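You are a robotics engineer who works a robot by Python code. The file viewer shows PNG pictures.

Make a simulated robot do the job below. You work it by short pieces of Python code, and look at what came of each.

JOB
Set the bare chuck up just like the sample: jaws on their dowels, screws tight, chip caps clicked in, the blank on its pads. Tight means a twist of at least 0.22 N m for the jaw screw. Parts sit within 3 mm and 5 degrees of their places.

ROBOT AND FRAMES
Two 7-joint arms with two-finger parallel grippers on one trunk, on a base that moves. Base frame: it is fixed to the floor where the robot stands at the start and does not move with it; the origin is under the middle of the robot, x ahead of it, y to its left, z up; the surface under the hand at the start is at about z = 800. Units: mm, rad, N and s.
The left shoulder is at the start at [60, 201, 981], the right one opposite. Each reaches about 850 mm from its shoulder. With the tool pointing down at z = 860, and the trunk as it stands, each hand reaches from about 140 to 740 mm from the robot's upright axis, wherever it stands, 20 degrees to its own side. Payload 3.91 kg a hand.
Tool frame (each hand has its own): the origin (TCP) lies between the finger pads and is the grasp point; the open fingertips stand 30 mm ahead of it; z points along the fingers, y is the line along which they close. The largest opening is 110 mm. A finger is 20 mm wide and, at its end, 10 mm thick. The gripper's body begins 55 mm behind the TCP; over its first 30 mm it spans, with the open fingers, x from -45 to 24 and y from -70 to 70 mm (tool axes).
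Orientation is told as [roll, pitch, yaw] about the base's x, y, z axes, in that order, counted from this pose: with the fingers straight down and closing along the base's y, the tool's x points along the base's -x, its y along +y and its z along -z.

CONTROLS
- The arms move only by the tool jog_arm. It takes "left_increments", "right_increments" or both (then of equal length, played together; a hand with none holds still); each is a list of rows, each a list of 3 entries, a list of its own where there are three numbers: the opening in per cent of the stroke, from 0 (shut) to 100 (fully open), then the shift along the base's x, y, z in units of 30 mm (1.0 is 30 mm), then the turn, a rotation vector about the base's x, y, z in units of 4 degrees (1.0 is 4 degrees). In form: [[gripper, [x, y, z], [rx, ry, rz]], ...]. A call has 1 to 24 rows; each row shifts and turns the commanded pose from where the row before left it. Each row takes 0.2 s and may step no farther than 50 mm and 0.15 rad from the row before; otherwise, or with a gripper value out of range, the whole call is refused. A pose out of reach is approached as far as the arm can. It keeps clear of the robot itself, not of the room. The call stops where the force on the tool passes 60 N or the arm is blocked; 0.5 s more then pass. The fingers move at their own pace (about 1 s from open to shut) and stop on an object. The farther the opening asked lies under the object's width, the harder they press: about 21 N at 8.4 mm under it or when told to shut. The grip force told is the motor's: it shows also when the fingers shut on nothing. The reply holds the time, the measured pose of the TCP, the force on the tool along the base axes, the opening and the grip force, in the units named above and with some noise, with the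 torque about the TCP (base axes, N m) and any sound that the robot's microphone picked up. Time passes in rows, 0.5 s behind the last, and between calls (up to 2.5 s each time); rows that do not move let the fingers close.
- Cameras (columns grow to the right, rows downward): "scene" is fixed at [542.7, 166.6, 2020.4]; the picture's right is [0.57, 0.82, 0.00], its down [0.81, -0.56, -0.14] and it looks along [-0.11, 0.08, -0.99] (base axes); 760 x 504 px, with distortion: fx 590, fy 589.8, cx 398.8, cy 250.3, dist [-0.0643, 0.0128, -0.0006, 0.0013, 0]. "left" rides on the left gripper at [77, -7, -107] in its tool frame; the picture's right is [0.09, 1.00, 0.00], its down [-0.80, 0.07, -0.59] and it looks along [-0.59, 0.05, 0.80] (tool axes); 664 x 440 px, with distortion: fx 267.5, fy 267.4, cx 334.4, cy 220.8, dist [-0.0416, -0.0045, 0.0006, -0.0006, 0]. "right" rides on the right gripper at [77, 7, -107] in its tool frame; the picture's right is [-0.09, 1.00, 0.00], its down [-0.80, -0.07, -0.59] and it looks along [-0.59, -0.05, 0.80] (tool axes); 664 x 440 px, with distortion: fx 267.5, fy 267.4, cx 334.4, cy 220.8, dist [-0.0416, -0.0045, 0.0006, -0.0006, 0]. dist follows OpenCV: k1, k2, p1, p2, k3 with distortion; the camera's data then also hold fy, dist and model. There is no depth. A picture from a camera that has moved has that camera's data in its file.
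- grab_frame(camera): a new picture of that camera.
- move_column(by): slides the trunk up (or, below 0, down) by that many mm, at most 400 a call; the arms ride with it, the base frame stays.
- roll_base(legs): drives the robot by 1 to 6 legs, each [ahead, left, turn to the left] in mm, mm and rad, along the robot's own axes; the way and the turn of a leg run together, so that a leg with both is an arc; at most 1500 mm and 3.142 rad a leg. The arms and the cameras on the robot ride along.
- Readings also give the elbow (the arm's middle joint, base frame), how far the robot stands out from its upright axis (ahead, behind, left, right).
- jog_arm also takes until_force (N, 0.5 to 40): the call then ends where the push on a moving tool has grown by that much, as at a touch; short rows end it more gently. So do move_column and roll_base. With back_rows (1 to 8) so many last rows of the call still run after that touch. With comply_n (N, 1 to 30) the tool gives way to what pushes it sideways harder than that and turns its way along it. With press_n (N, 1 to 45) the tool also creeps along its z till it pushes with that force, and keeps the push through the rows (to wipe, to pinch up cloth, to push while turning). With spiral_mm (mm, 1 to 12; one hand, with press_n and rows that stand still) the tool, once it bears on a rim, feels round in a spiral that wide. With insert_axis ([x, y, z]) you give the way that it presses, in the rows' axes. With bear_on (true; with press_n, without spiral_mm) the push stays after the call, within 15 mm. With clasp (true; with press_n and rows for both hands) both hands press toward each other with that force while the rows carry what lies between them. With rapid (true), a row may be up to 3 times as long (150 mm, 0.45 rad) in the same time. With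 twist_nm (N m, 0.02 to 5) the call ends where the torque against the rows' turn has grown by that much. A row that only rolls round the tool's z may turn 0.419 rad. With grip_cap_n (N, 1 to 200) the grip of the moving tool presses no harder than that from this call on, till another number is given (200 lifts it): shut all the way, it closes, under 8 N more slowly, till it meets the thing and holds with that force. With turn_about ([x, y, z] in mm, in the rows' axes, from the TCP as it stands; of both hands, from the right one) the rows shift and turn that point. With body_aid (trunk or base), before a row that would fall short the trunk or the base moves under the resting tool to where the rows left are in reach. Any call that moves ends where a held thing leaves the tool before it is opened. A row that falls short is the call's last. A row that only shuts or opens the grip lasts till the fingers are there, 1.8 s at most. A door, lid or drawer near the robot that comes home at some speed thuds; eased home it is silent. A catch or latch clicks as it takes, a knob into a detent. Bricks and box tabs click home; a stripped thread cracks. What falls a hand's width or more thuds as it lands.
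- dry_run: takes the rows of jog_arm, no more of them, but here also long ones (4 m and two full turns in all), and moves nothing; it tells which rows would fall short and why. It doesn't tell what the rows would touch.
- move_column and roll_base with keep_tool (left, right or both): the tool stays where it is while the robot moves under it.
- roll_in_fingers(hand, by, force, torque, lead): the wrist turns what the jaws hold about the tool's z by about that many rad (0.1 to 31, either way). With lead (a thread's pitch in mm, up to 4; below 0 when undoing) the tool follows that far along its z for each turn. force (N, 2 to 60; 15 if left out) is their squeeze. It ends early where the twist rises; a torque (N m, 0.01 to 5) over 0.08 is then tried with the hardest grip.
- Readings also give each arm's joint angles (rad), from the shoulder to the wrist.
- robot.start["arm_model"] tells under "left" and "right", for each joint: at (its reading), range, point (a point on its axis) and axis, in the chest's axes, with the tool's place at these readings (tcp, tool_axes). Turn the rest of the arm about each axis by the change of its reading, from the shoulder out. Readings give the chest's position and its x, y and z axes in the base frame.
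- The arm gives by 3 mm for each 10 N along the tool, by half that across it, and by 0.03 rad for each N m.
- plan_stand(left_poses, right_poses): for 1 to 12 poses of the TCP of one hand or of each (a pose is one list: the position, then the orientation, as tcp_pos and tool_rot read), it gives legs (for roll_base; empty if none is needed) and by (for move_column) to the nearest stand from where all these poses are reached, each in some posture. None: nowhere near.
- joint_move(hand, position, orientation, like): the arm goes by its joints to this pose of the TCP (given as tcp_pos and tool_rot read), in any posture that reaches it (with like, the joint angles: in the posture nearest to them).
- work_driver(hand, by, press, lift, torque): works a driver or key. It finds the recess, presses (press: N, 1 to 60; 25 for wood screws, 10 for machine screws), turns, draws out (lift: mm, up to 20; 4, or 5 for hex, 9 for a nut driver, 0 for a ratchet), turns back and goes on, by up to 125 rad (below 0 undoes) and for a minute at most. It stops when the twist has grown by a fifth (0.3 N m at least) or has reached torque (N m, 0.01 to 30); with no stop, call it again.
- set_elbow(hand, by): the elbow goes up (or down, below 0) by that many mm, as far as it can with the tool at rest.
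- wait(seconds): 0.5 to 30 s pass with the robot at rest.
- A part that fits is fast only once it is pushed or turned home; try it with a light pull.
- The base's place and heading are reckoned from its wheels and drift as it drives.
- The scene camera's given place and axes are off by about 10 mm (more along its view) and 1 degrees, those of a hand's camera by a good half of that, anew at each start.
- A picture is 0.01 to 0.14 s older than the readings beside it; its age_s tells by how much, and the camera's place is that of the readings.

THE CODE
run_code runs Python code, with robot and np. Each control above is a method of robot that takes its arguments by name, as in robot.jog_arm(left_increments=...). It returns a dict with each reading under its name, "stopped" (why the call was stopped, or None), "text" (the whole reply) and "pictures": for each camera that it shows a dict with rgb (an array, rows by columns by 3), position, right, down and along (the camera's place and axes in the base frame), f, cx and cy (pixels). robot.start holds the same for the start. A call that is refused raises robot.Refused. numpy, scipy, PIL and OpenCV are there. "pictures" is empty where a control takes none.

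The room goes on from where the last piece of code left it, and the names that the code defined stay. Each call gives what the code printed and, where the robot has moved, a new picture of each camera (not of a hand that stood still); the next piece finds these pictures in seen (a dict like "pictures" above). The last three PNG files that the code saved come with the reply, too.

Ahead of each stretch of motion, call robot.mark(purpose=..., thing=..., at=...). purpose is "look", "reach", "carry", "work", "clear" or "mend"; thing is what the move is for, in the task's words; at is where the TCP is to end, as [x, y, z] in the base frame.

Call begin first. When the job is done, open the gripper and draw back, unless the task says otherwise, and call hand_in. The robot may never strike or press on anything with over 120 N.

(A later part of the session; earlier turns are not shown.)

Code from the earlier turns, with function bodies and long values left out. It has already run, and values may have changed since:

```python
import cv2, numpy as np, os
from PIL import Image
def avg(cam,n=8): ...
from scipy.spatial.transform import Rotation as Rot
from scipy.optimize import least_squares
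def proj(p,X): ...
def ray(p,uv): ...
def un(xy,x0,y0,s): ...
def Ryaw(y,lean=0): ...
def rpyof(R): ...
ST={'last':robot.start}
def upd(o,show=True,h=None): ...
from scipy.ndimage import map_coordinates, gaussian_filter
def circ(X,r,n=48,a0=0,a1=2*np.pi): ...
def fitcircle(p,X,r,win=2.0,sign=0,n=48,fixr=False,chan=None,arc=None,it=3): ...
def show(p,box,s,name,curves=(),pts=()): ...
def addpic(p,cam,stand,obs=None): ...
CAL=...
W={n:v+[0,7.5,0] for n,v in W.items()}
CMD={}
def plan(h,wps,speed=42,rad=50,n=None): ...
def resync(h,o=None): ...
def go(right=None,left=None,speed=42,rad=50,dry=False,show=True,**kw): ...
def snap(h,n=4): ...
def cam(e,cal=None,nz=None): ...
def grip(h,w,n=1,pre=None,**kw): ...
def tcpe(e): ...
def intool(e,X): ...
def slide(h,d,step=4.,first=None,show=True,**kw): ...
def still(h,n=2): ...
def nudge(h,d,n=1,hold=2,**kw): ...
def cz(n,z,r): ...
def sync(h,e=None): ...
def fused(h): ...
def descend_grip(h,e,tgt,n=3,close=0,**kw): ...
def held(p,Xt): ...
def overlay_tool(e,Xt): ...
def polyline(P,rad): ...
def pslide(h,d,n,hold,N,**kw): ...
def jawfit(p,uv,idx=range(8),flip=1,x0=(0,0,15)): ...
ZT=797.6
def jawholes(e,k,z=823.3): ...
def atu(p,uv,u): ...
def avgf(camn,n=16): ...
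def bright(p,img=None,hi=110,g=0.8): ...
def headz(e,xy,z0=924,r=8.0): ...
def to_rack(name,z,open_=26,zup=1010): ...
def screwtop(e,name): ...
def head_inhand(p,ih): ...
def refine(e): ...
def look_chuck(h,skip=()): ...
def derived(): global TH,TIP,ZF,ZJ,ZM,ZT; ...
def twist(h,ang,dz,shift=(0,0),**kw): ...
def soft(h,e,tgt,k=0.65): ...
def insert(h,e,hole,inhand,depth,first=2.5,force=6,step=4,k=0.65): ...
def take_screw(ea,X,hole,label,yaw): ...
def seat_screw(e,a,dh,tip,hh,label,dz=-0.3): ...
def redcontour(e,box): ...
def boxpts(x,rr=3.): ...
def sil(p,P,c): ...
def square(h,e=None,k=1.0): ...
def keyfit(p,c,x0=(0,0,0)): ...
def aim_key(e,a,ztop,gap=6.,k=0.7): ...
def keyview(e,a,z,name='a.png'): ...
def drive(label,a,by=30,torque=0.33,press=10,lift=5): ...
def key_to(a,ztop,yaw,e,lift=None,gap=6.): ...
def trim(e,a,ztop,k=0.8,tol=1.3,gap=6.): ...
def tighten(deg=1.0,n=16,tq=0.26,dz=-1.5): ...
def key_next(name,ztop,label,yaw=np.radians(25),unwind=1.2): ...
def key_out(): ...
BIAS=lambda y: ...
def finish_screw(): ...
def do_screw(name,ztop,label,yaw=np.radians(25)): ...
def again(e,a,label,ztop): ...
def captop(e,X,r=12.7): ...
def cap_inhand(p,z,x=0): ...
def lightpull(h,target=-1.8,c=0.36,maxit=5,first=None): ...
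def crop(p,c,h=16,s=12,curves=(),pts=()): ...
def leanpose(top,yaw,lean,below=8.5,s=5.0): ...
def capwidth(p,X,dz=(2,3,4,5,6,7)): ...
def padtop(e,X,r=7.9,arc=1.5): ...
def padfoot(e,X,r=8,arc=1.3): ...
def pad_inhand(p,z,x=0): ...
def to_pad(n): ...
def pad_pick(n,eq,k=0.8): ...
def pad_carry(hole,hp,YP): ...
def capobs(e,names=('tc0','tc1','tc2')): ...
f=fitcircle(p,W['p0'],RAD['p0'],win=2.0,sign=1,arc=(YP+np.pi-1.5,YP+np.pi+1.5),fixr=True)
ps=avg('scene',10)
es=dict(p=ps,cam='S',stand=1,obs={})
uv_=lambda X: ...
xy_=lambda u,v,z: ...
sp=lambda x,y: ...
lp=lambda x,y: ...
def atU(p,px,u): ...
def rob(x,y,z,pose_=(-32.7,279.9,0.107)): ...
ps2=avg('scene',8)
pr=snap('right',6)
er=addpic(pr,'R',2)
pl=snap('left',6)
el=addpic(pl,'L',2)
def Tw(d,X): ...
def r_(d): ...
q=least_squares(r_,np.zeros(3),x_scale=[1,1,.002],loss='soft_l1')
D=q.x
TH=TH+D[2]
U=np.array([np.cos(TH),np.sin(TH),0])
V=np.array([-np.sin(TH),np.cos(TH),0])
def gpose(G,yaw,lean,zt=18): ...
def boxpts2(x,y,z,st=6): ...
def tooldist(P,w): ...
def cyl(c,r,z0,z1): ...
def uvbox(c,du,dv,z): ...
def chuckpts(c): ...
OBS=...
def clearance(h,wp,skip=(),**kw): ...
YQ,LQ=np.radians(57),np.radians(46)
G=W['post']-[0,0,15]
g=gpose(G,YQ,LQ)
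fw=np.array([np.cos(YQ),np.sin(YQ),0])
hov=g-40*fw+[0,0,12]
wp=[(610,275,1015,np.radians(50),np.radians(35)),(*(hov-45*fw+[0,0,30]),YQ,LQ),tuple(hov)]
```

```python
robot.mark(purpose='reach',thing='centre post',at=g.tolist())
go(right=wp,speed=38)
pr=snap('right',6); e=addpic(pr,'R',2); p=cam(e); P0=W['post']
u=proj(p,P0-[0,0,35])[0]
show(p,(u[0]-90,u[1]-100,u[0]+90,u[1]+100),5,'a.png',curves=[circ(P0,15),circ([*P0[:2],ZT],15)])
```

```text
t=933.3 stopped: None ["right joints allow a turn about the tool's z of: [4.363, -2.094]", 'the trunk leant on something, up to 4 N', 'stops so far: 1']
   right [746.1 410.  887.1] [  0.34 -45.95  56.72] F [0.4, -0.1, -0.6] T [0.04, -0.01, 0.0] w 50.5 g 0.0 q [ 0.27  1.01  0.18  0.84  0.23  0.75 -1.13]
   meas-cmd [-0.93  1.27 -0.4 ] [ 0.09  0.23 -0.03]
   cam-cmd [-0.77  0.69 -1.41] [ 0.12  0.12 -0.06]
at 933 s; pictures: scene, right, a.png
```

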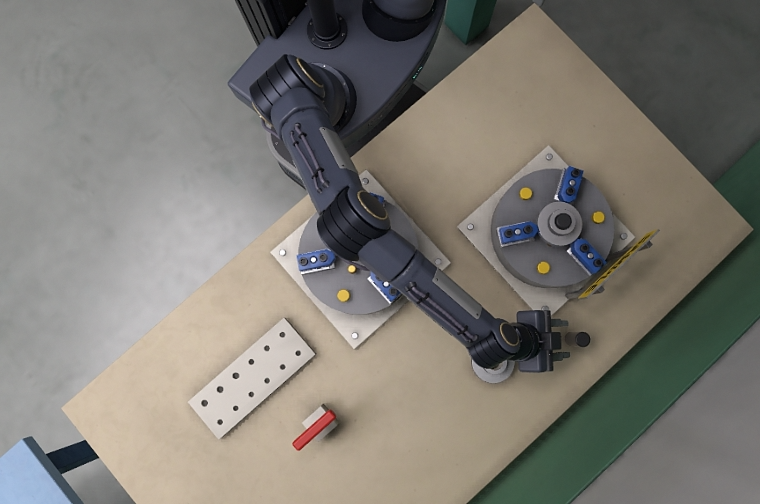

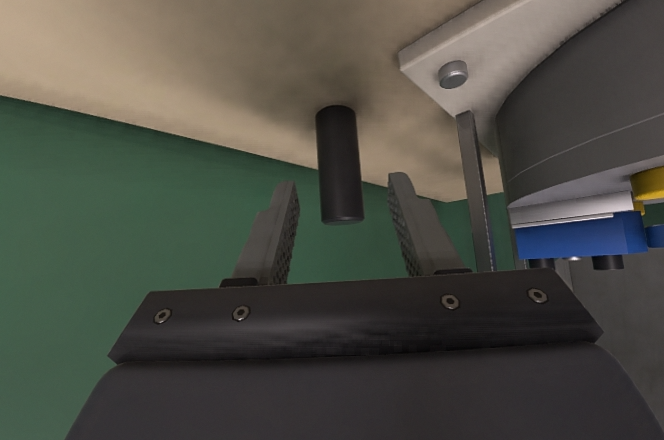

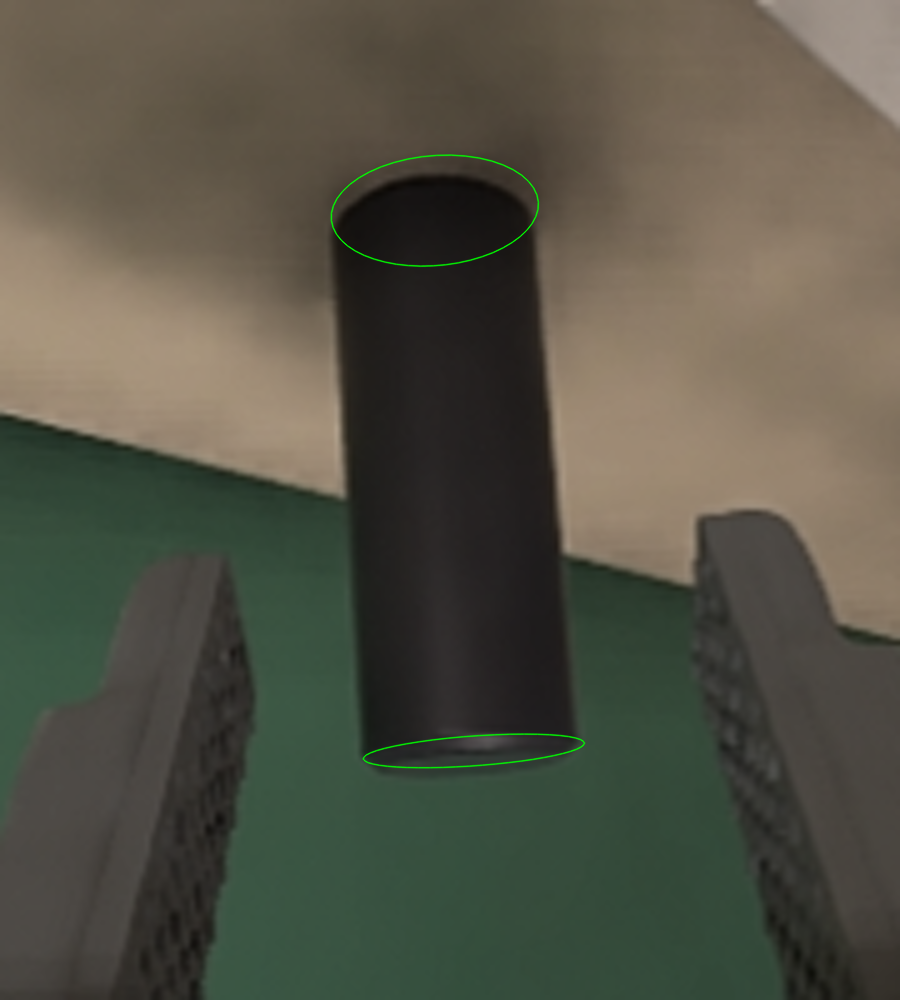

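```python
print(ST['last']['text'])
ps3=avg('scene',10); S3=cam(dict(p=ps3,cam='S',stand=1,obs={}))
S3b=dict(S3); S3b['rgb']=(255*(ps3['rgb']/255.)**0.55).astype(np.uint8)
show(S3b,(220,0,500,220),5,'a.png')
pl=avg('left',8); Image.fromarray(cv2.resize((255*(pl['rgb'][0:130,130:500]/255.)**0.55).astype(np.uint8),None,fx=3.5,fy=3.5,interpolation=cv2.INTER_CUBIC)).save('b.png')
```

```text
time_s: 933.3
left_tcp_pos: [190.1, 751.0, 1038.4]
left_tool_rot: [-0.005, 0.002, 0.378]
left_contact_force: [-0.6, 0.2, -0.3]
left_ft_torque: [0.0, 0.01, -0.01]
left_gripper_width: 39.7
left_finger_force: 0.1
left_joint angles: [-1.36, -0.215, -1.021, 1.909, -0.506, 1.489, 0.501]
left_elbow: [-122.8, 788.8, 1269.3]
right_tcp_pos: [746.1, 410.0, 887.1]
right_tool_rot: [0.006, -0.802, 0.99]
right_contact_force: [0.4, -0.1, -0.6]
right_ft_torque: [0.04, -0.01, 0.0]
right_gripper_width: 50.5
right_finger_force: 0.0
right_joint angles: [0.271, 1.014, 0.18, 0.843, 0.23, 0.752, -1.131]
right_elbow: [379.1, 198.8, 1125.5]
right joints allow a turn about the tool's z of: [4.363, -2.094]
the trunk leant on something, up to 4 N
trunk travel left (down, up): [-427.0, 163.0]
robot x, y, heading: [-43.0, 409.9, 0.319]
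stands out: [794.0, 287.0, 458.0, 406.0]
chest position: [-43.0, 413.2, 982.4]
chest axes: [[0.9504, 0.3112, -0.0016], [-0.3112, 0.9504, 0.0], [0.0015, 0.0005, 1.0]]
stops so far: 1
at 933 s; pictures: a.png, b.png
```

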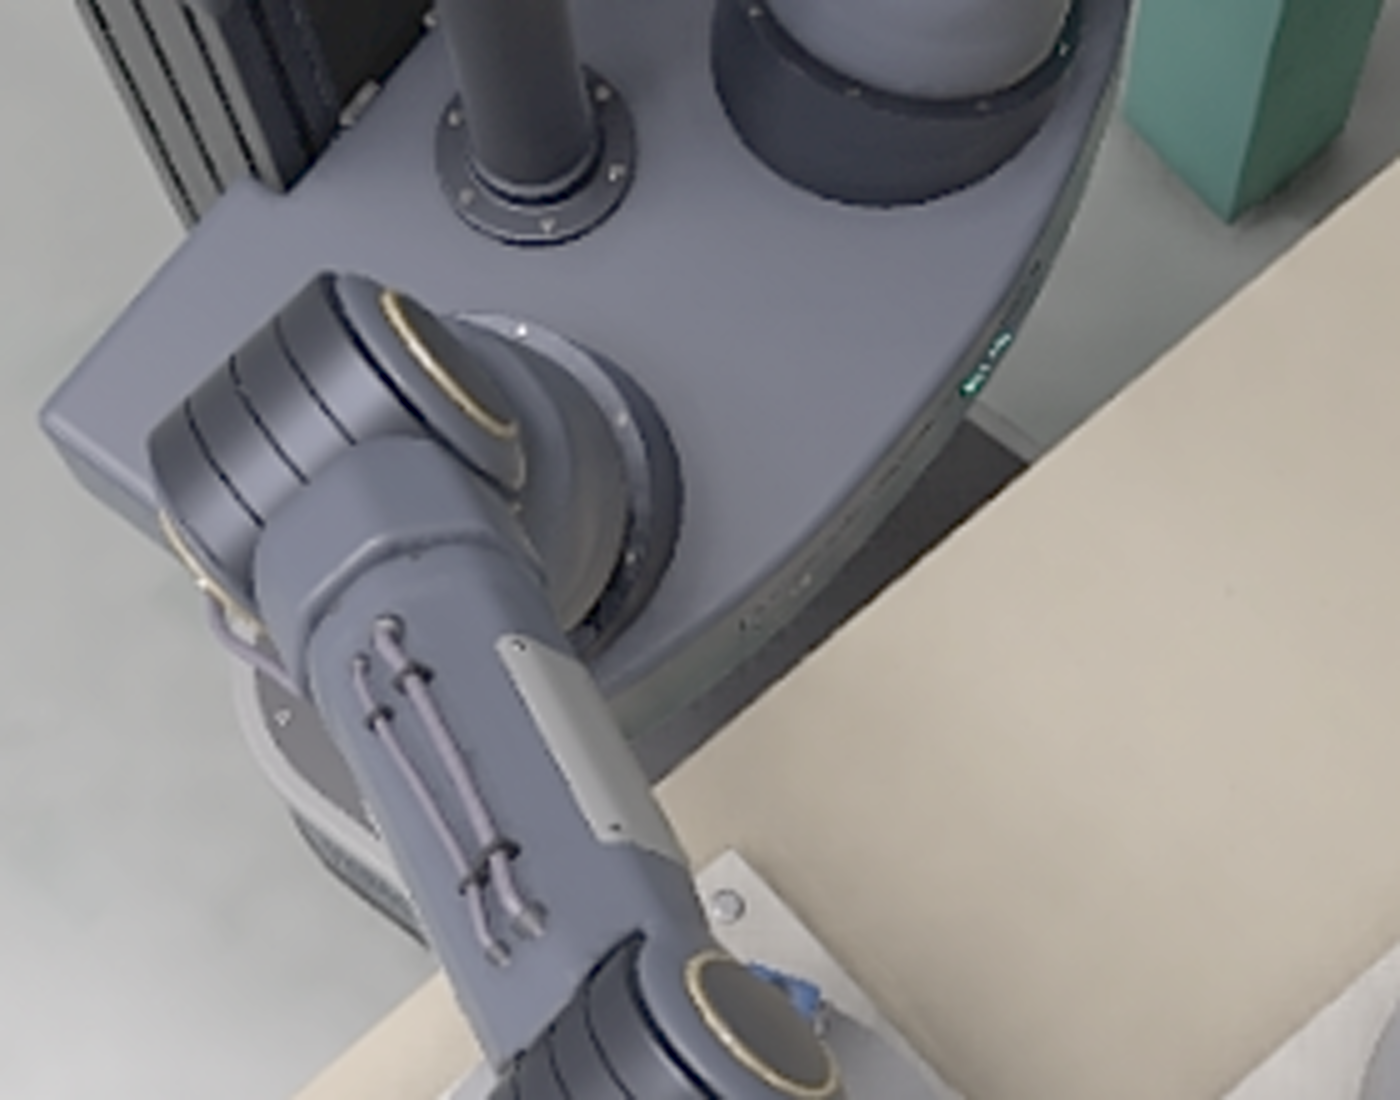

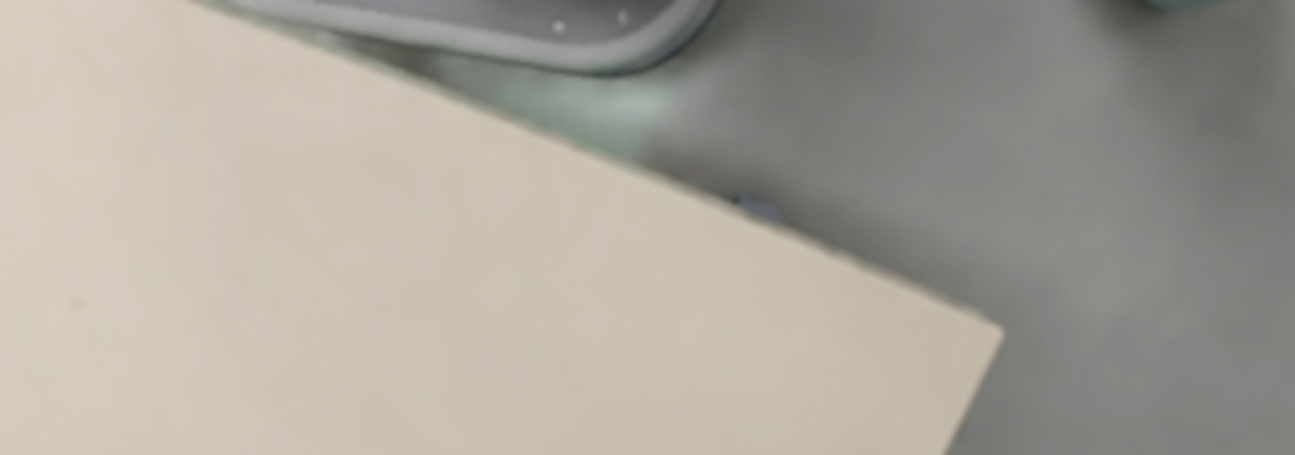

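```python
robot.mark(purpose='mend',thing='trunk too near the table edge',at=hov.tolist())
o=upd(robot.roll_base(legs=[[-14,2.5,0]],keep_tool='right')); print(o['text'])
for h in ('left','right'): resync(h)
r=rpyof(CMD['left']['R']); CMD['left']['yl']=(r[2],-r[1])
pr=snap('right',6); e=addpic(pr,'R',2); p=cam(e); sync('right',e)
u=proj(p,P0-[0,0,35])[0]
show(p,(u[0]-90,u[1]-100,u[0]+90,u[1]+100),5,'a.png',curves=[circ(P0,15),circ([*P0[:2],ZT],15)])
```

```text
t=934.4 stopped: None ['the trunk leant on something, up to 5 N', 'stops so far: 1']
   left [ 175.7  748.5 1037.3] [-0.29  0.11 21.66] F [0.2, 0.1, 0.3] T [0.03, 0.02, 0.04] w 39.7 g 0.0 q [-1.36 -0.21 -1.02  1.91 -0.51  1.49  0.5 ]
   right [745.9 409.3 886.1] [  0.34 -45.95  56.72] F [-0.3, -0.6, -0.4] T [0.01, 0.01, 0.03] w 50.5 g 0.0 q [ 0.26  1.07  0.17  0.73  0.22  0.81 -1.11]
time_s: 934.4
left_tcp_pos: [175.7, 748.5, 1037.3]
left_tool_rot: [-0.005, 0.002, 0.378]
left_contact_force: [0.2, 0.1, 0.3]
left_ft_torque: [0.03, 0.02, 0.04]
left_gripper_width: 39.7
left_finger_force: 0.0
left_joint angles: [-1.36, -0.215, -1.021, 1.909, -0.506, 1.489, 0.501]
left_elbow: [-135.4, 783.5, 1269.3]
right_tcp_pos: [745.9, 409.3, 886.1]
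right_tool_rot: [0.006, -0.802, 0.99]
right_contact_force: [-0.3, -0.6, -0.4]
right_ft_torque: [0.01, 0.01, 0.03]
right_gripper_width: 50.5
right_finger_force: 0.0
right_joint angles: [0.26, 1.07, 0.169, 0.731, 0.222, 0.806, -1.115]
right_elbow: [370.8, 207.5, 1108.7]
the trunk leant on something, up to 5 N
trunk travel left (down, up): [-427.0, 163.0]
robot x, y, heading: [-60.4, 409.8, 0.314]
stands out: [808.0, 287.0, 458.0, 409.0]
chest position: [-57.4, 412.4, 982.0]
chest axes: [[0.9502, 0.3116, -0.0022], [-0.3116, 0.9502, 0.0], [0.0021, 0.0006, 1.0]]
stops so far: 1
   cam-cmd [-1.16 -0.45 -0.05] [-0.01  0.02 -0.15]
at 934 s; pictures: scene, left, a.png
```

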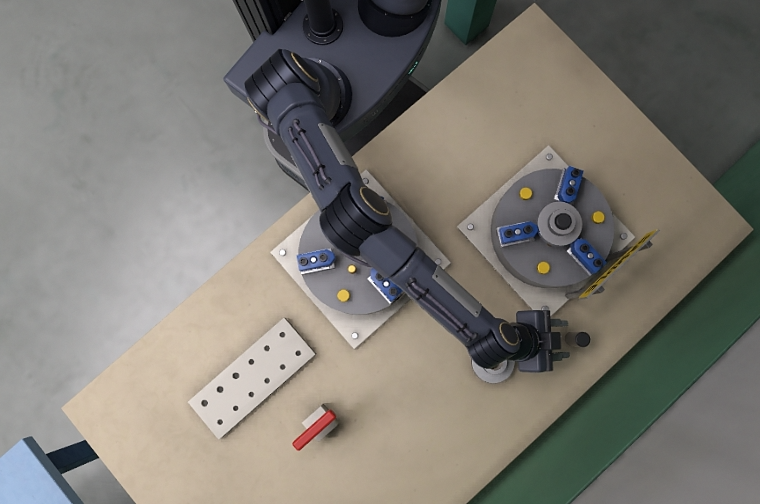

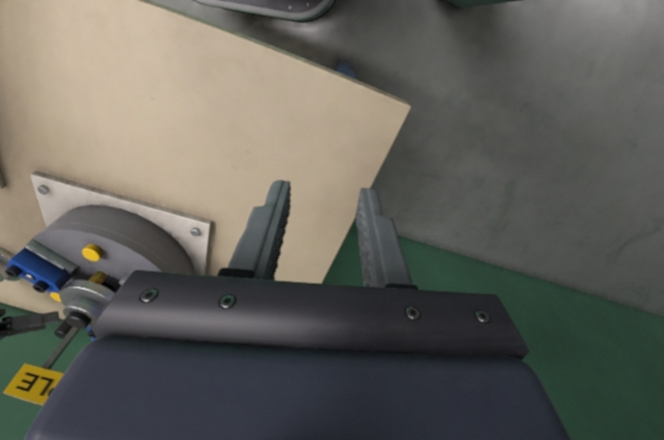

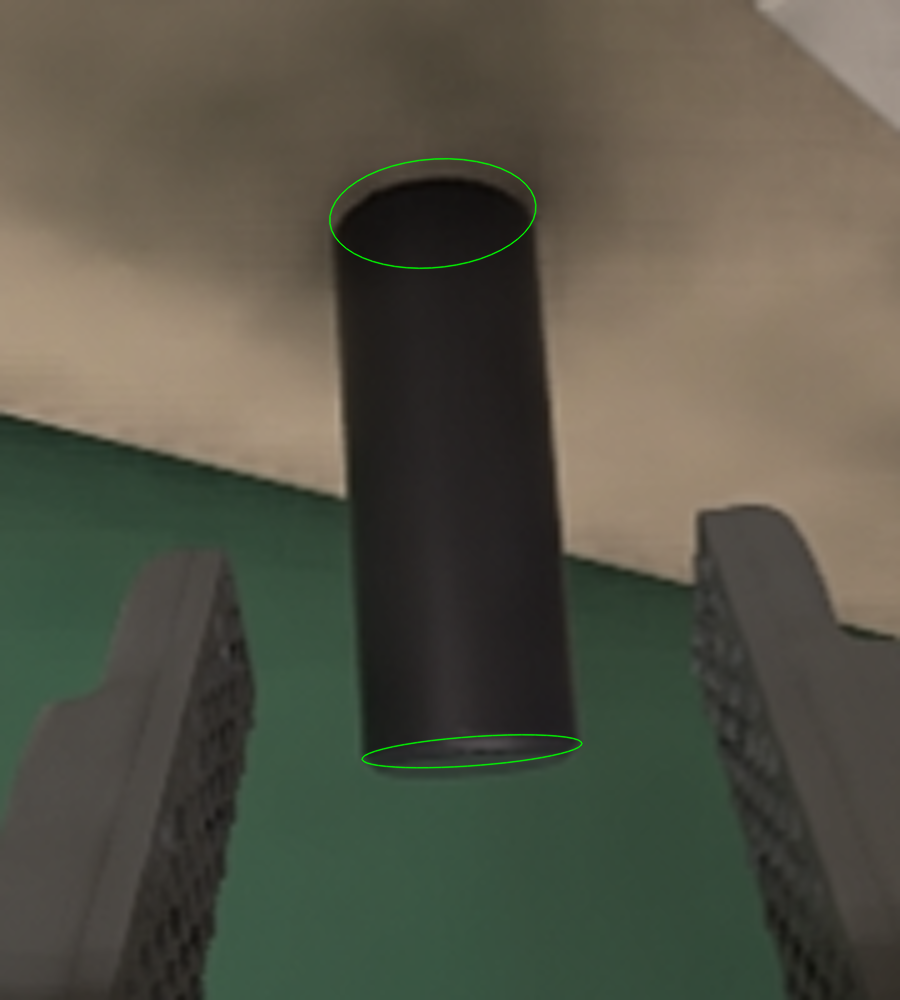

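```python
def post_edges(p,P,zs,r=15,win=4.0,ax=np.array([0,0,1.])):
    """left and right outline of an upright cylinder; returns image points"""
    img=gaussian_filter(p['rgb'].astype(float)[...,1],.5); out=[]
    for z in zs:
        C=np.array(P)+ax*z; v=C-p['position']; v-=ax*(v@ax); side=np.cross(v,ax); side/=np.linalg.norm(side)
        for sg in (-1,1):
            s=np.arange(r-win,r+win,.04); u=proj(p,C+sg*s[:,None]*side); b=map_coordinates(img,[u[:,1],u[:,0]],order=3); gd=b[16:]-b[:-16]; j=gd.argmax()
            if gd[j]>5 and 0<j<len(gd)-1: out.append((z,sg,u[j+8],gd[j]))
    return out
def post_fit(p,P,zs,r=15,ax=np.array([0,0,1.])):
    E=post_edges(p,P,zs,r,ax=ax); rays=ray(p,np.array([x[2] for x in E]))
    def f(x):
        n=np.cross(rays,ax); n/=np.linalg.norm(n,axis=1,keepdims=True); return np.abs(n@(np.array([x[0],x[1],P[2]])-p['position']))-r
    q=least_squares(f,P[:2],loss='soft_l1',f_scale=.1); print('   n',len(E),'rms %.2f'%q.fun.std(),q.x); return np.array([*q.x,P[2]])
Pf=post_fit(p,P0,np.arange(-70,-4,2.)); print(Pf-P0,(Pf-P0)@fw)
print(proj(p,W['sk3']),proj(p,W['sb3']))
u=proj(p,W['sk3'])[0]
show(p,(300,30,480,130),7,'a.png',curves=[circ([*Pf[:2],ZT],15),circ([*Pf[:2],ZT+2],15),circ(W['sb3']+[0,0,2.5],7)],pts=[W['sk3']])
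```

```text
n 66 rms 0.29 [778.53 456.78]
[2.66 3.64 0.  ] 4.50457249341518
[[400.21  67.37]] [[453.06  73.41]]
at 934 s; pictures: a.png
```

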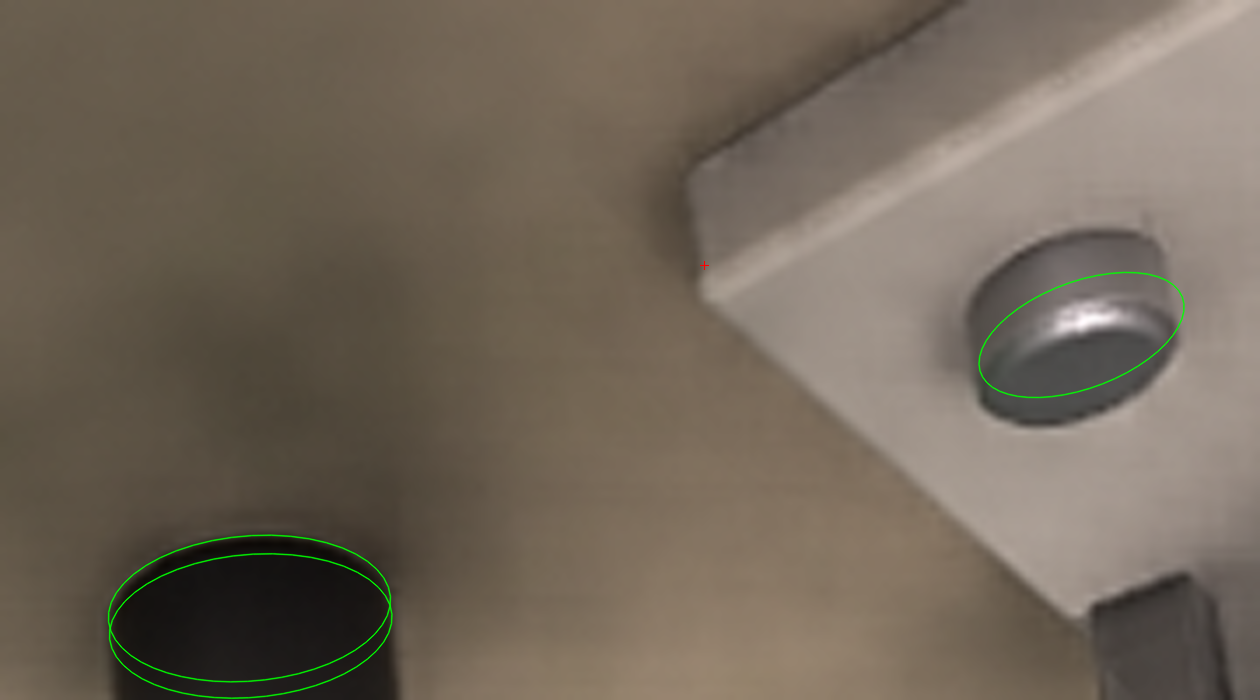

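```python
Pq=Pf-1.0*fw; Pq[2]=879; g=gpose(Pq-[0,0,15],YQ,LQ); print(g, 'sign in tool',((W['sign']-g)@Ryaw(YQ,LQ)).round())
go(right=[tuple(g)],dry=True)
robot.mark(purpose='reach',thing='centre post',at=g.tolist())
go(right=[tuple(g)],speed=14)
pr=snap('right',6); e2=addpic(pr,'R',2); p=cam(e2); Pf2=post_fit(p,Pq,np.arange(-70,-4,2.)); print(Pf2,intool(e2,Pf2-[0,0,15]))
u=proj(p,Pf2-[0,0,35])[0]
show(p,(u[0]-100,u[1]-120,u[0]+100,u[1]+110),4.5,'a.png',curves=[circ(Pf2,15),circ([*Pf2[:2],ZT],15)])
```

```text
[770.93 445.08 876.5 ] sign in tool [-49.  75. -81.]
2 rows; every row is in reach
t=936.1 stopped: None ["right joints allow a turn about the tool's z of: [4.189, -2.094]", 'stops so far: 1']
   right [771.1 445.4 875.7] [  0.34 -45.95  56.72] F [-0.4, 0.8, 0.3] T [-0.01, 0.01, 0.04] w 50.5 g 0.1 q [ 0.18  1.25  0.14  0.42  0.2   0.92 -1.04]
   meas-cmd [ 0.17  0.32 -0.8 ] [ 0.09  0.23 -0.03]
   cam-cmd [ 0.08  0.32 -0.63] [-0.04  0.21 -0.11]
   n 66 rms 0.35 [777.96 455.55]
[777.96 455.55 879.  ] [-0.07 -0.29 17.01]
at 936 s; pictures: scene, right, a.png
```

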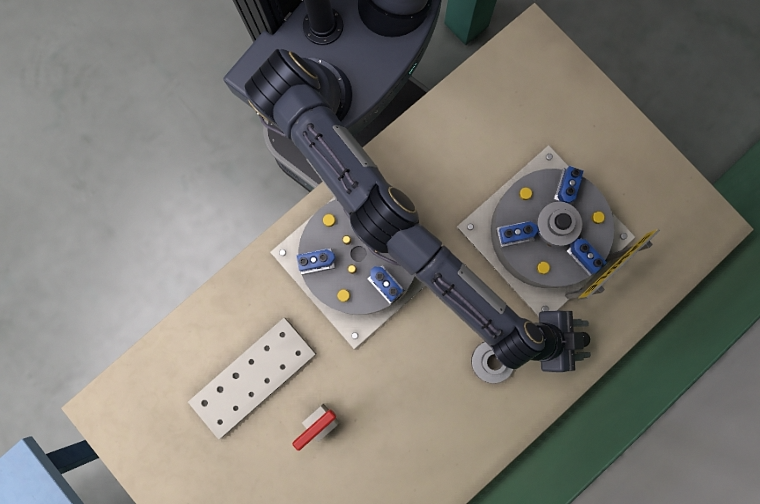

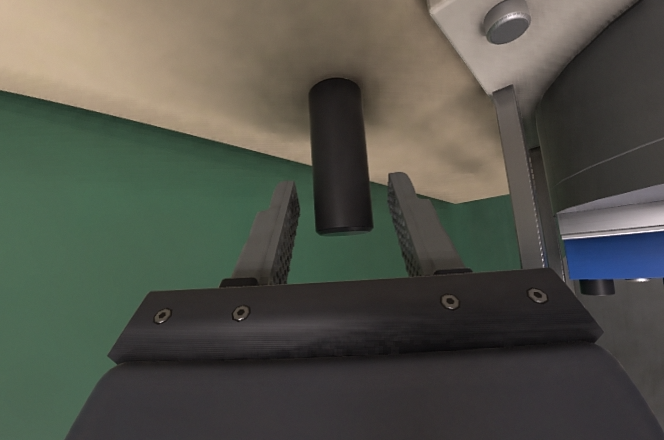

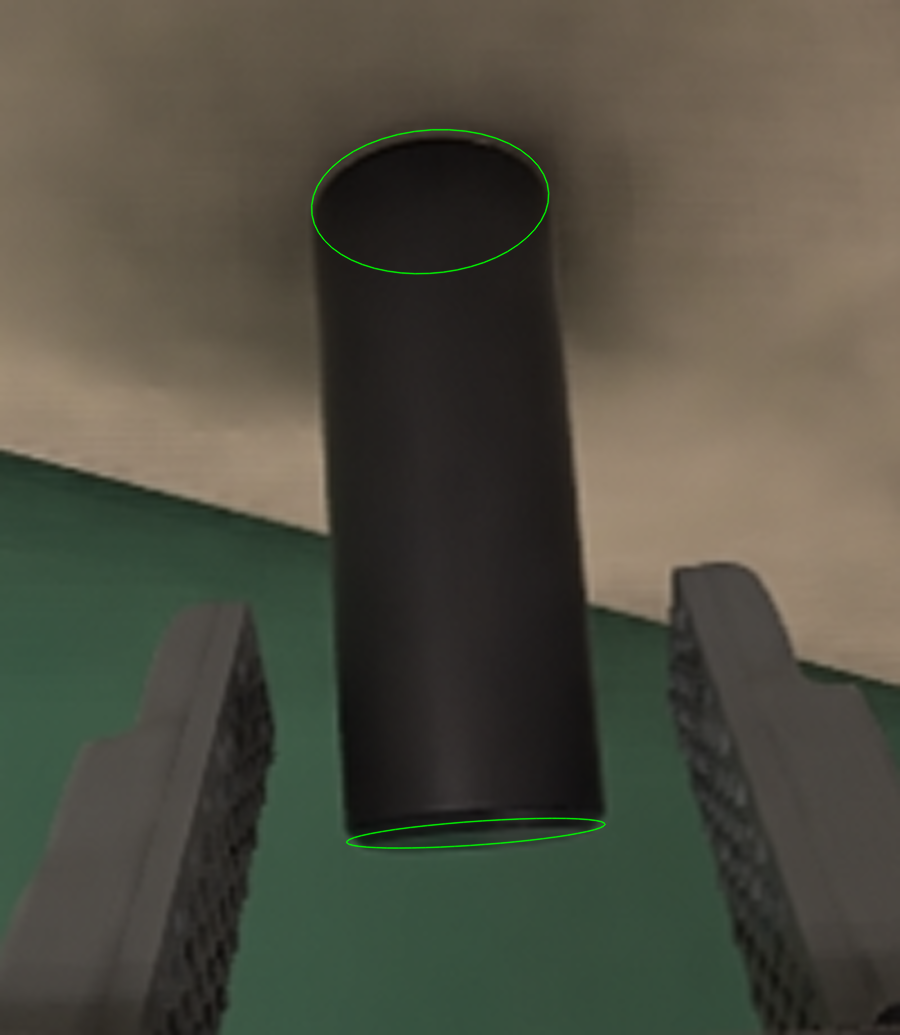

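```python
o=grip('right',0)
pr=snap('right',6); e3=addpic(pr,'R',2); p=cam(e3); Pf3=post_fit(p,Pf2,np.arange(-72,-34,1.5)); print(Pf3)
tq,Rq=tcpe(e3); ptop=intool(e3,Pf3); pax=np.array([0,0,1.])@Rq; pbot=ptop-pax*(879-ZT); print(ptop,pax,pbot)
t=CMD['right']['t']; c=W['ctr']
for yp in (20,35,50):
    YP=np.radians(yp); R=Ryaw(YP,LQ); b=c+[0,0,8]-R@pbot
    wp=[(t[0],t[1],t[2]+22),(t[0]-40,t[1]-75,t[2]+70),(640,290,1030,(YQ+YP)/2),(b[0]+8,b[1]+3,1035,YP),(b[0],b[1],b[2]+40),tuple(b)]
    print(yp,b.round()); clearance('right',wp+[(b[0],b[1],b[2]-26)],rad=40); go(right=wp+[(b[0],b[1],b[2]-26)],dry=True,rad=40)
```

```text
t=937.0 stopped: None ["right joints allow a turn about the tool's z of: [4.189, -2.094]", 'stops so far: 1']
   right [771.3 445.1 876.5] [ -0.29 -45.84  57.3 ] F [0.2, 0.1, 1.0] T [0.07, 0.05, 0.0] w 29.6 g 21.2 q [ 0.18  1.25  0.14  0.43  0.19  0.91 -1.04]
   cam-cmd [-0.5   0.44 -0.76] [-0.12 -0.03 -0.08]
   n 52 rms 0.12 [777.95 455.8 ]
[777.95 455.8  879.  ]
[-10.87  -0.23   7.08] [-0.72 -0.   -0.7 ] [46.4  -0.03 62.63]
20 [377. 180. 959.]
17 {'sign': (11.6, 'body', 0), 'sample': (55.2, 'body', 0), 'blank': (47.4, 'cam', 0), 'chuck': (15.7, 'f2', 16), 'key': (190.7, 'cam', 5)}
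17 rows; every row is in reach
35 [378. 177. 959.]
17 {'sign': (11.6, 'body', 0), 'sample': (55.2, 'body', 0), 'blank': (47.4, 'cam', 0), 'chuck': (14.4, 'f2', 16), 'key': (181.3, 'cam', 6)}
17 rows; every row is in reach
50 [381. 175. 959.]
17 {'sign': (11.6, 'body', 0), 'sample': (55.1, 'body', 0), 'blank': (47.4, 'cam', 0), 'chuck': (14.9, 'f2', 16), 'key': (167.6, 'cam', 7)}
17 rows; every row is in reach
at 937 s; pictures: scene, right
```

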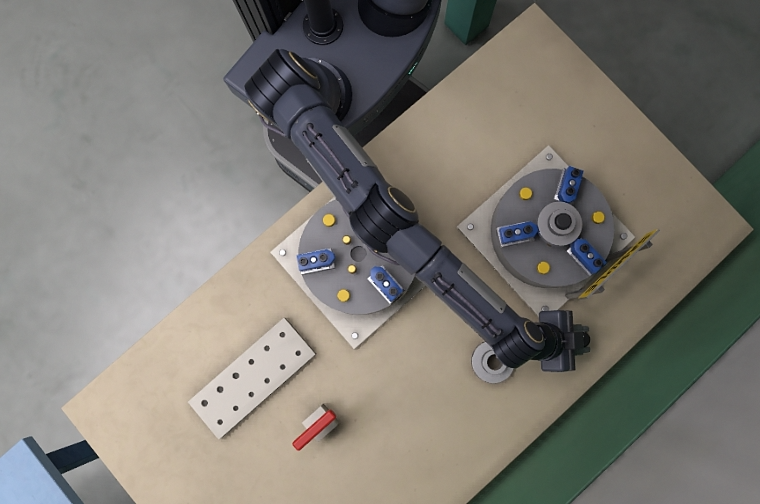

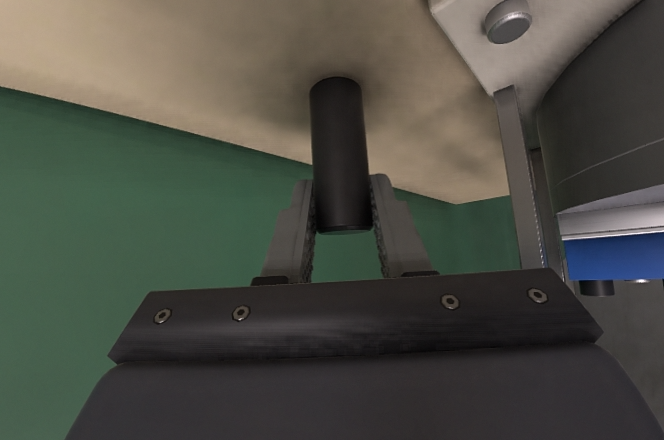

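```python
YP=np.radians(33); R=Ryaw(YP,LQ); b=c+[0,0,9]-R@pbot
wp=[(t[0],t[1]-2,t[2]+22),(t[0]-33,t[1]-78,t[2]+70),(640,290,1030,(YQ+YP)/2),(b[0]+8,b[1]+3,1035,YP),(b[0],b[1],b[2]+40),tuple(b)]
robot.mark(purpose='carry',thing='centre post',at=(b-[0,0,27]).tolist())
go(right=wp,rad=40,speed=34)
pr=snap('right',6); e=addpic(pr,'R',2); p=cam(e); t_,R_=tcpe(e); T_=t_+R_@ptop; B_=t_+R_@pbot; print(T_,B_,c,R_@pax)
show(p,(200,0,480,250),5,'a.png',curves=[circ(T_,15),circ(B_,15),circ(c,15.4)]+[circ(W['p%d'%k]+[0,0,22],8) for k in range(3)])
```

```text
t=941.5 stopped: None ["right joints allow a turn about the tool's z of: [4.887, -3.142]", 'stops so far: 1']
   right [377.6 177.2 959.1] [ -0.4  -46.01  33.4 ] F [-0.4, -0.4, -4.9] T [-0.01, 0.02, 0.02] w 29.6 g 20.6 q [ 0.5  -0.23 -0.25  2.3   0.79  0.57 -1.75]
   meas-cmd [-0.5  -0.66 -1.02] [-0.23 -0.16  0.11]
   cam-cmd [-0.58 -0.39 -1.24] [-0.21 -0.15  0.03]
[388.28 184.05 961.9 ] [388.53 184.01 882.11] [388.87 184.82 874.24] [-0.  0.  1.]
at 942 s; pictures: scene, right, a.png
```

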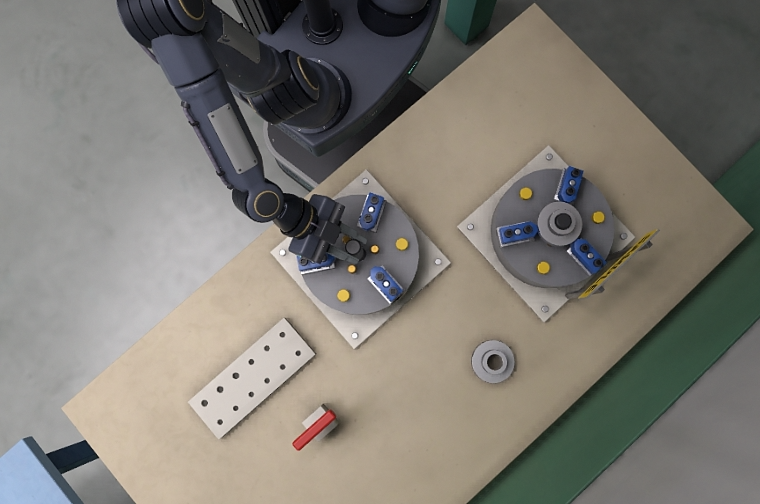

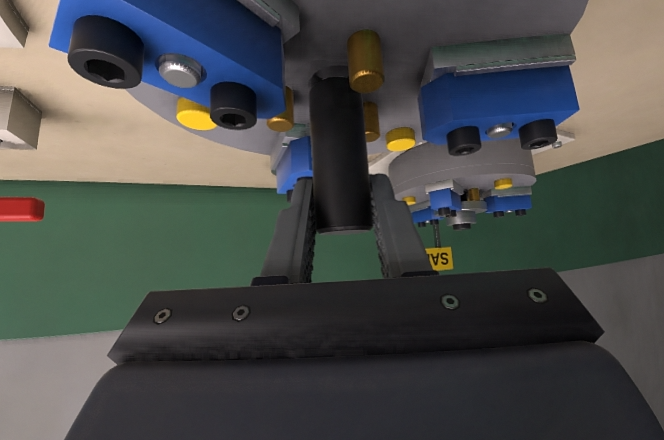

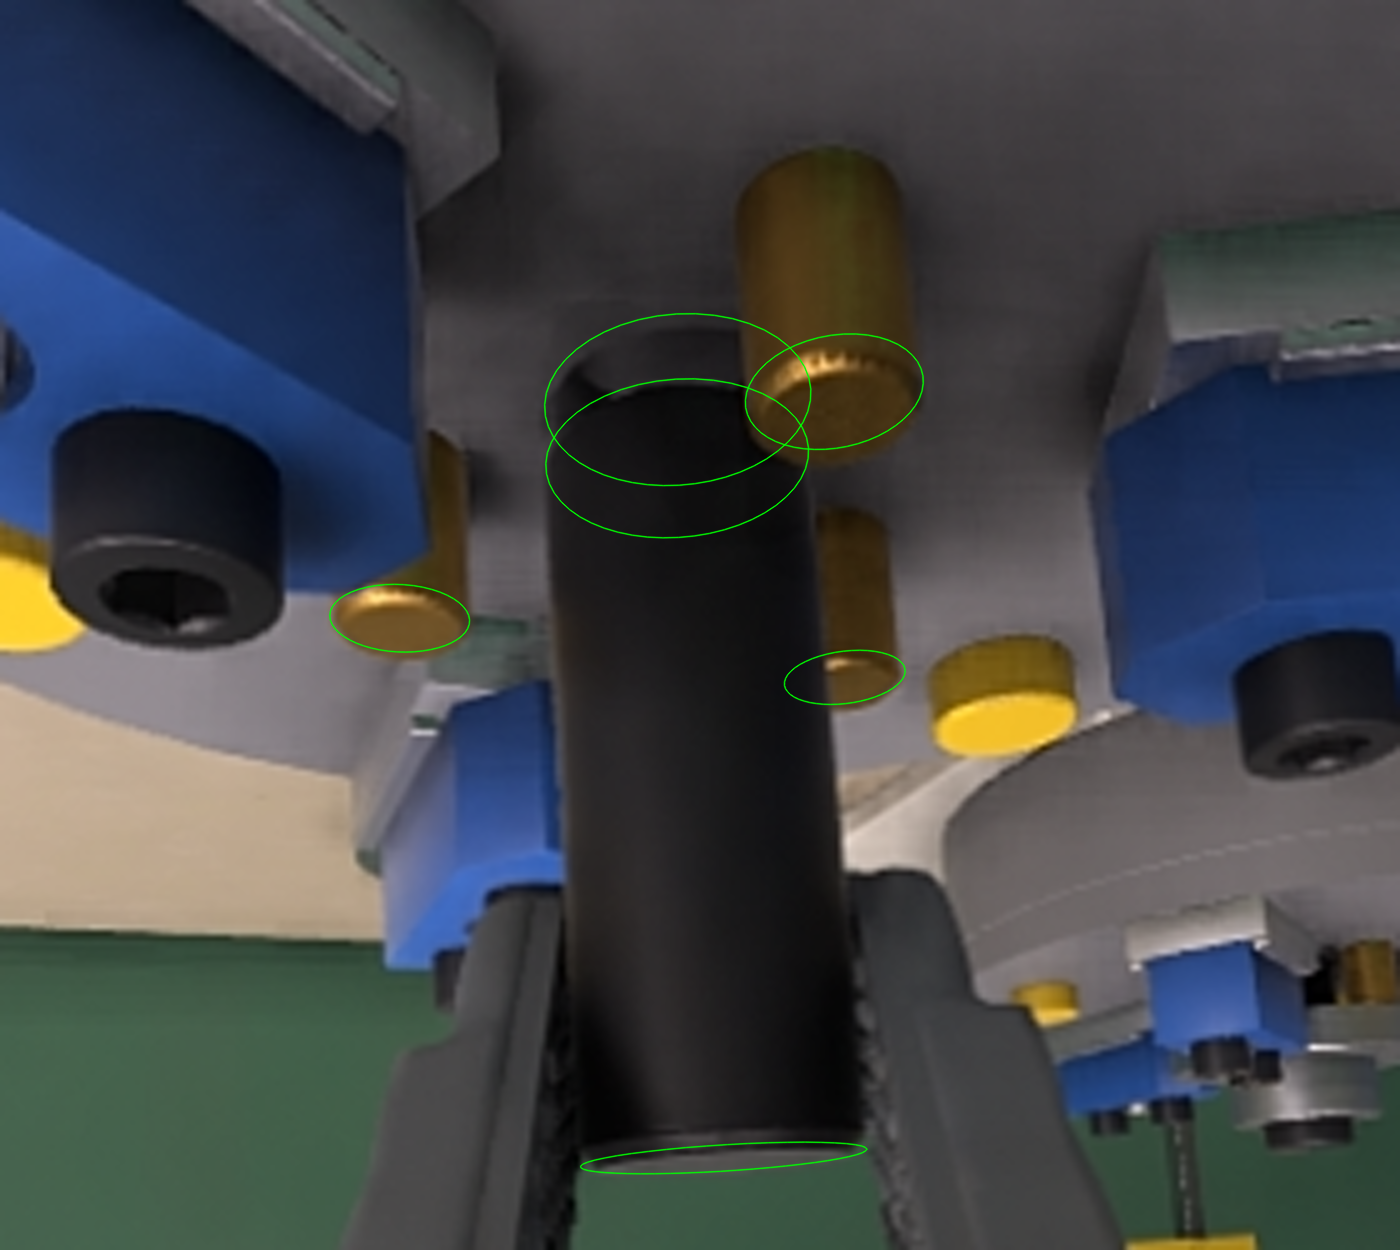

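```python
ps4=avg('scene',12); S4=cam(dict(p=ps4,cam='S',stand=1,obs={}))
for n in ['tc0','tc1','tc2']:
    f=fitcircle(S4,W[n],12,win=2,sign=-1,chan=[.5,.5,-1],fixr=True); print(n,(f['X']-W[n]).round(2))
f=fitcircle(S4,T_,14.5,win=2,sign=0); print(f, f['X']-c)
u=proj(S4,T_)[0]; S4b=dict(S4); S4b['rgb']=(255*(ps4['rgb']/255.)**0.6).astype(np.uint8)
show(S4b,(u[0]-30,u[1]-30,u[0]+30,u[1]+30),14,'a.png',curves=[circ([c[0],c[1],T_[2]],15)])
# hand camera features
for k in '012': W['tp'+k]=W['p'+k]+[0,0,21.7]
lp2=lambda x,y:un((x,y),200,0,5)
e['obs']={}
f=fitcircle(p,c,15.4,win=4,sign=1,arc=(YP+np.pi-0.2,YP+np.pi+1.1),fixr=True); print('hole',f and (f['X']-c,f['rms'],f['n']))
for n in ['tp0','tp2']:
    v=W[n]-p['position']; yw=np.arctan2(v[1],v[0])
    f=fitcircle(p,W[n],7.7,win=3.5,sign=-1,chan=[1,0,-1],arc=(yw-1.5,yw+1.5),fixr=True); print(n,f['X']-W[n],f['rms'],f['n']); e['obs'][n]=(f['uv'],.4)
capobs(e,('tc1',))
W['hAi']=W['jAi']+[0,0,10.2]; W['hAo']=W['jAo']+[0,0,10.2]; W['hBi']=W['jBi']+[0,0,10.2]; W['hBo']=W['jBo']+[0,0,10.2]
show(p,(40,0,580,170),3,'b.png',curves=[circ(W[n],8) for n in ['hAi','hAo','hBi','hBo']]+[circ(W['tc1'],12),circ(W['tc2'],12),circ(W['p0'],8)])
```

```text
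Traceback (most recent call last):
  File "code142", line 3, in <module>
    f=fitcircle(S4,W[n],12,win=2,sign=-1,chan=[.5,.5,-1],fixr=True); print(n,(f['X']-W[n]).round(2))
                                                                              ~^^^^^
TypeError: 'NoneType' object is not subscriptable
at 942 s; pictures: none, as the robot has not moved
```

```python
for n in ['tc1','tc2']:
    f=fitcircle(S4,W[n],12,win=2,sign=-1,chan=[.5,.5,-1],fixr=True); print(n,(f['X']-W[n]).round(2))
f=fitcircle(S4,T_,14.5,win=2,sign=0); print(f, f and f['X']-c)
u=proj(S4,T_)[0]; S4b=dict(S4); S4b['rgb']=(255*(ps4['rgb']/255.)**0.6).astype(np.uint8)
show(S4b,(u[0]-30,u[1]-30,u[0]+30,u[1]+30),14,'a.png',curves=[circ([c[0],c[1],T_[2]],15)])
for k in '012': W['tp'+k]=W['p'+k]+[0,0,21.7]
e['obs']={}
f=fitcircle(p,c,15.4,win=4,sign=1,arc=(YP+np.pi-0.2,YP+np.pi+1.1),fixr=True); print('hole',f and (f['X']-c,f['rms'],f['n']))
for n in ['tp0','tp2']:
    v=W[n]-p['position']; yw=np.arctan2(v[1],v[0])
    f=fitcircle(p,W[n],7.7,win=3.5,sign=-1,chan=[1,0,-1],arc=(yw-1.5,yw+1.5),fixr=True); print(n,f['X']-W[n],f['rms'],f['n']); e['obs'][n]=(f['uv'],.4)
capobs(e,('tc1',))
W['hAi']=W['jAi']+[0,0,10.2]; W['hAo']=W['jAo']+[0,0,10.2]; W['hBi']=W['jBi']+[0,0,10.2]; W['hBo']=W['jBo']+[0,0,10.2]
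show(p,(40,0,580,170),3,'b.png',curves=[circ(W[n],8) for n in ['hAi','hAo','hBi','hBo']]+[circ(W['tc1'],12),circ(W['tc2'],12),circ(W['p0'],8)])
```

```text
tc1 [-1.44 -0.65  0.  ]
tc2 [-1.49 -0.96  0.  ]
{'X': array([384.28, 181.33, 961.9 ]), 'r': np.float64(12.345493461738126), 'uv': array([352.54, 246.53]), 'rms': np.float64(0.11210167165264312), 'n': np.float64(0.9791666666666666)} [-4.59 -3.49 87.66]
hole (array([1.68, 1.19, 0.  ]), np.float64(0.1884466043380936), np.float64(0.9166666666666666))
tp0 [2.55 1.96 0.  ] 0.2652315656368731 1.0
tp2 [2.27 0.93 0.  ] 0.3541492947601287 1.0
    tc1 [4.69 4.47 0.  ] rms 0.28
at 942 s; pictures: a.png, b.png
```

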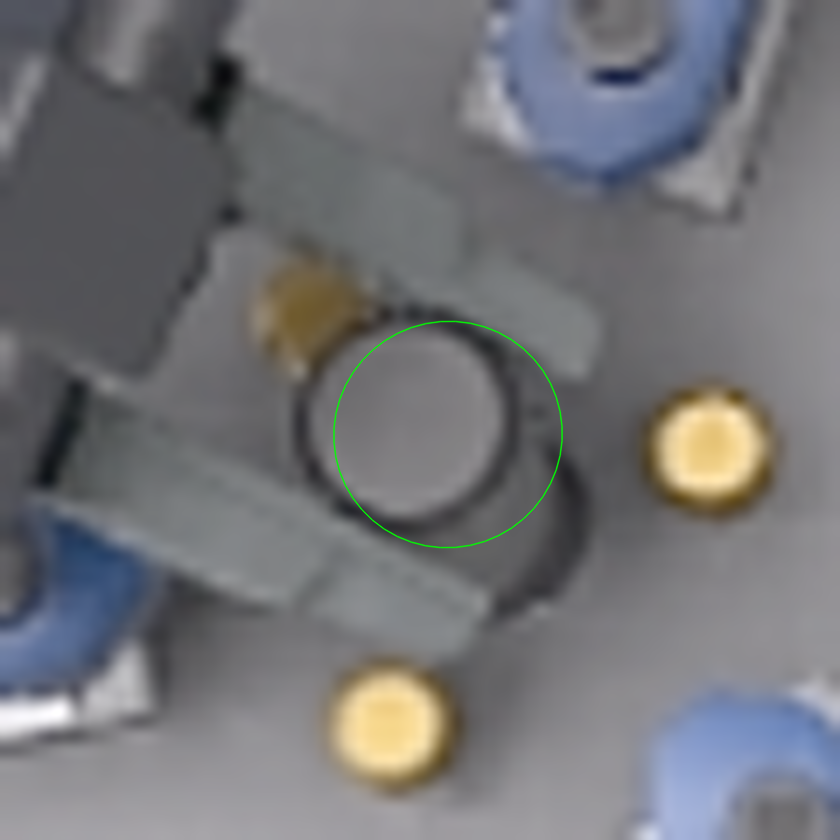

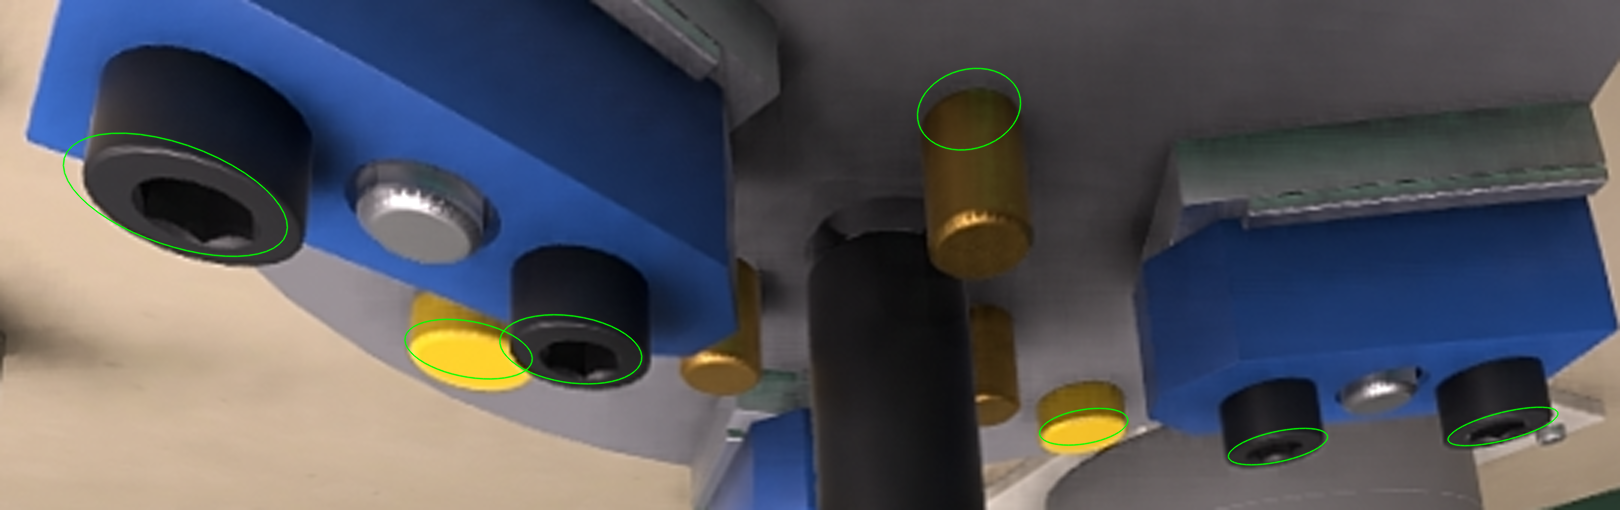

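```python
lp3=lambda x,y:un((x,y),40,0,3)
for n,xy in dict(hAo=(196,206),hAi=(580,353),hBi=(1274,447),hBo=(1497,427),tc2=(472,357)).items(): e['obs'][n]=(lp3(*xy),.7)
f=fitcircle(p,c,15.4,win=4,sign=1,arc=(YP+np.pi-0.2,YP+np.pi+1.1),fixr=True); e['obs']['ctr']=(f['uv'],.3)
ns=list(e['obs']); X=[W[n] for n in ns]; uvs=np.array([e['obs'][n][0] for n in ns]); sg=np.array([e['obs'][n][1] for n in ns])[:,None]
q=least_squares(lambda z:np.r_[((proj(cam(e,None,z),X)-uvs)/sg).ravel(),z/[3,3,1.5,.003,.003,.006]],np.zeros(6),loss='soft_l1',x_scale=[1,1,1,.002,.002,.002]); e['nz']=q.x
print(q.x[:3],np.degrees(q.x[3:]),dict(zip(ns,q.fun[:-6].reshape(-1,2).round(1).tolist())))
t_,R_=tcpe(e); print('top',t_+R_@ptop-c,'bottom',t_+R_@pbot-c)
```

```text
[-0.65 -0.89 -0.15] [-0.09  0.52  0.09] {'tp0': [0.0, -5.7], 'tp2': [1.5, -0.4], 'tc1': [-1.1, -3.8], 'hAo': [-0.3, 0.0], 'hAi': [-0.3, 1.6], 'hBi': [0.3, 1.5], 'hBo': [-0.2, 1.2], 'tc2': [1.1, 0.1], 'ctr': [-0.1, 0.3]}
top [-1.23 -1.63 87.4 ] bottom [-1.71 -1.8   7.61]
at 942 s; pictures: none, as the robot has not moved
```

```python
robot.mark(purpose='work',thing='centre post',at=(b+[2,2,-26]).tolist())
o=slide('right',[0,0,-26],step=3.5,first=[2.1,2.0,-2.5],until_force=7)
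pr=snap('right',4); e1=addpic(pr,'R',2); t_,R_=tcpe(e1); print('top',t_+R_@ptop-c,'bottom',t_+R_@pbot-c)
```

```text
t=943.9 stopped: stopped in row 9 (right hand): the force on the tool changed by as much as was asked; the commanded pose now lies on the row's line, as far along as the tool got ["right joints allow a turn about the tool's z of: [4.887, -3.142]", 'stops so far: 1', "stopped in row 9 (right hand): the force on the tool changed by as much as was asked; the commanded pose now lies on the row's line, as far along as the tool got"]
   right [379.5 179.  938. ] [ -0.4  -46.24  33.4 ] F [0.6, 0.5, -2.6] T [0.05, -0.04, 0.01] w 29.6 g 20.8 q [ 0.46 -0.17 -0.31  2.33  0.93  0.53 -1.91]
   cam-cmd [-0.06  0.72 -0.17] [ 0.05  0.01 -0.14]
top [ 1.31  1.25 66.64] bottom [  1.83   1.4  -13.14]
at 944 s; pictures: scene, right
```

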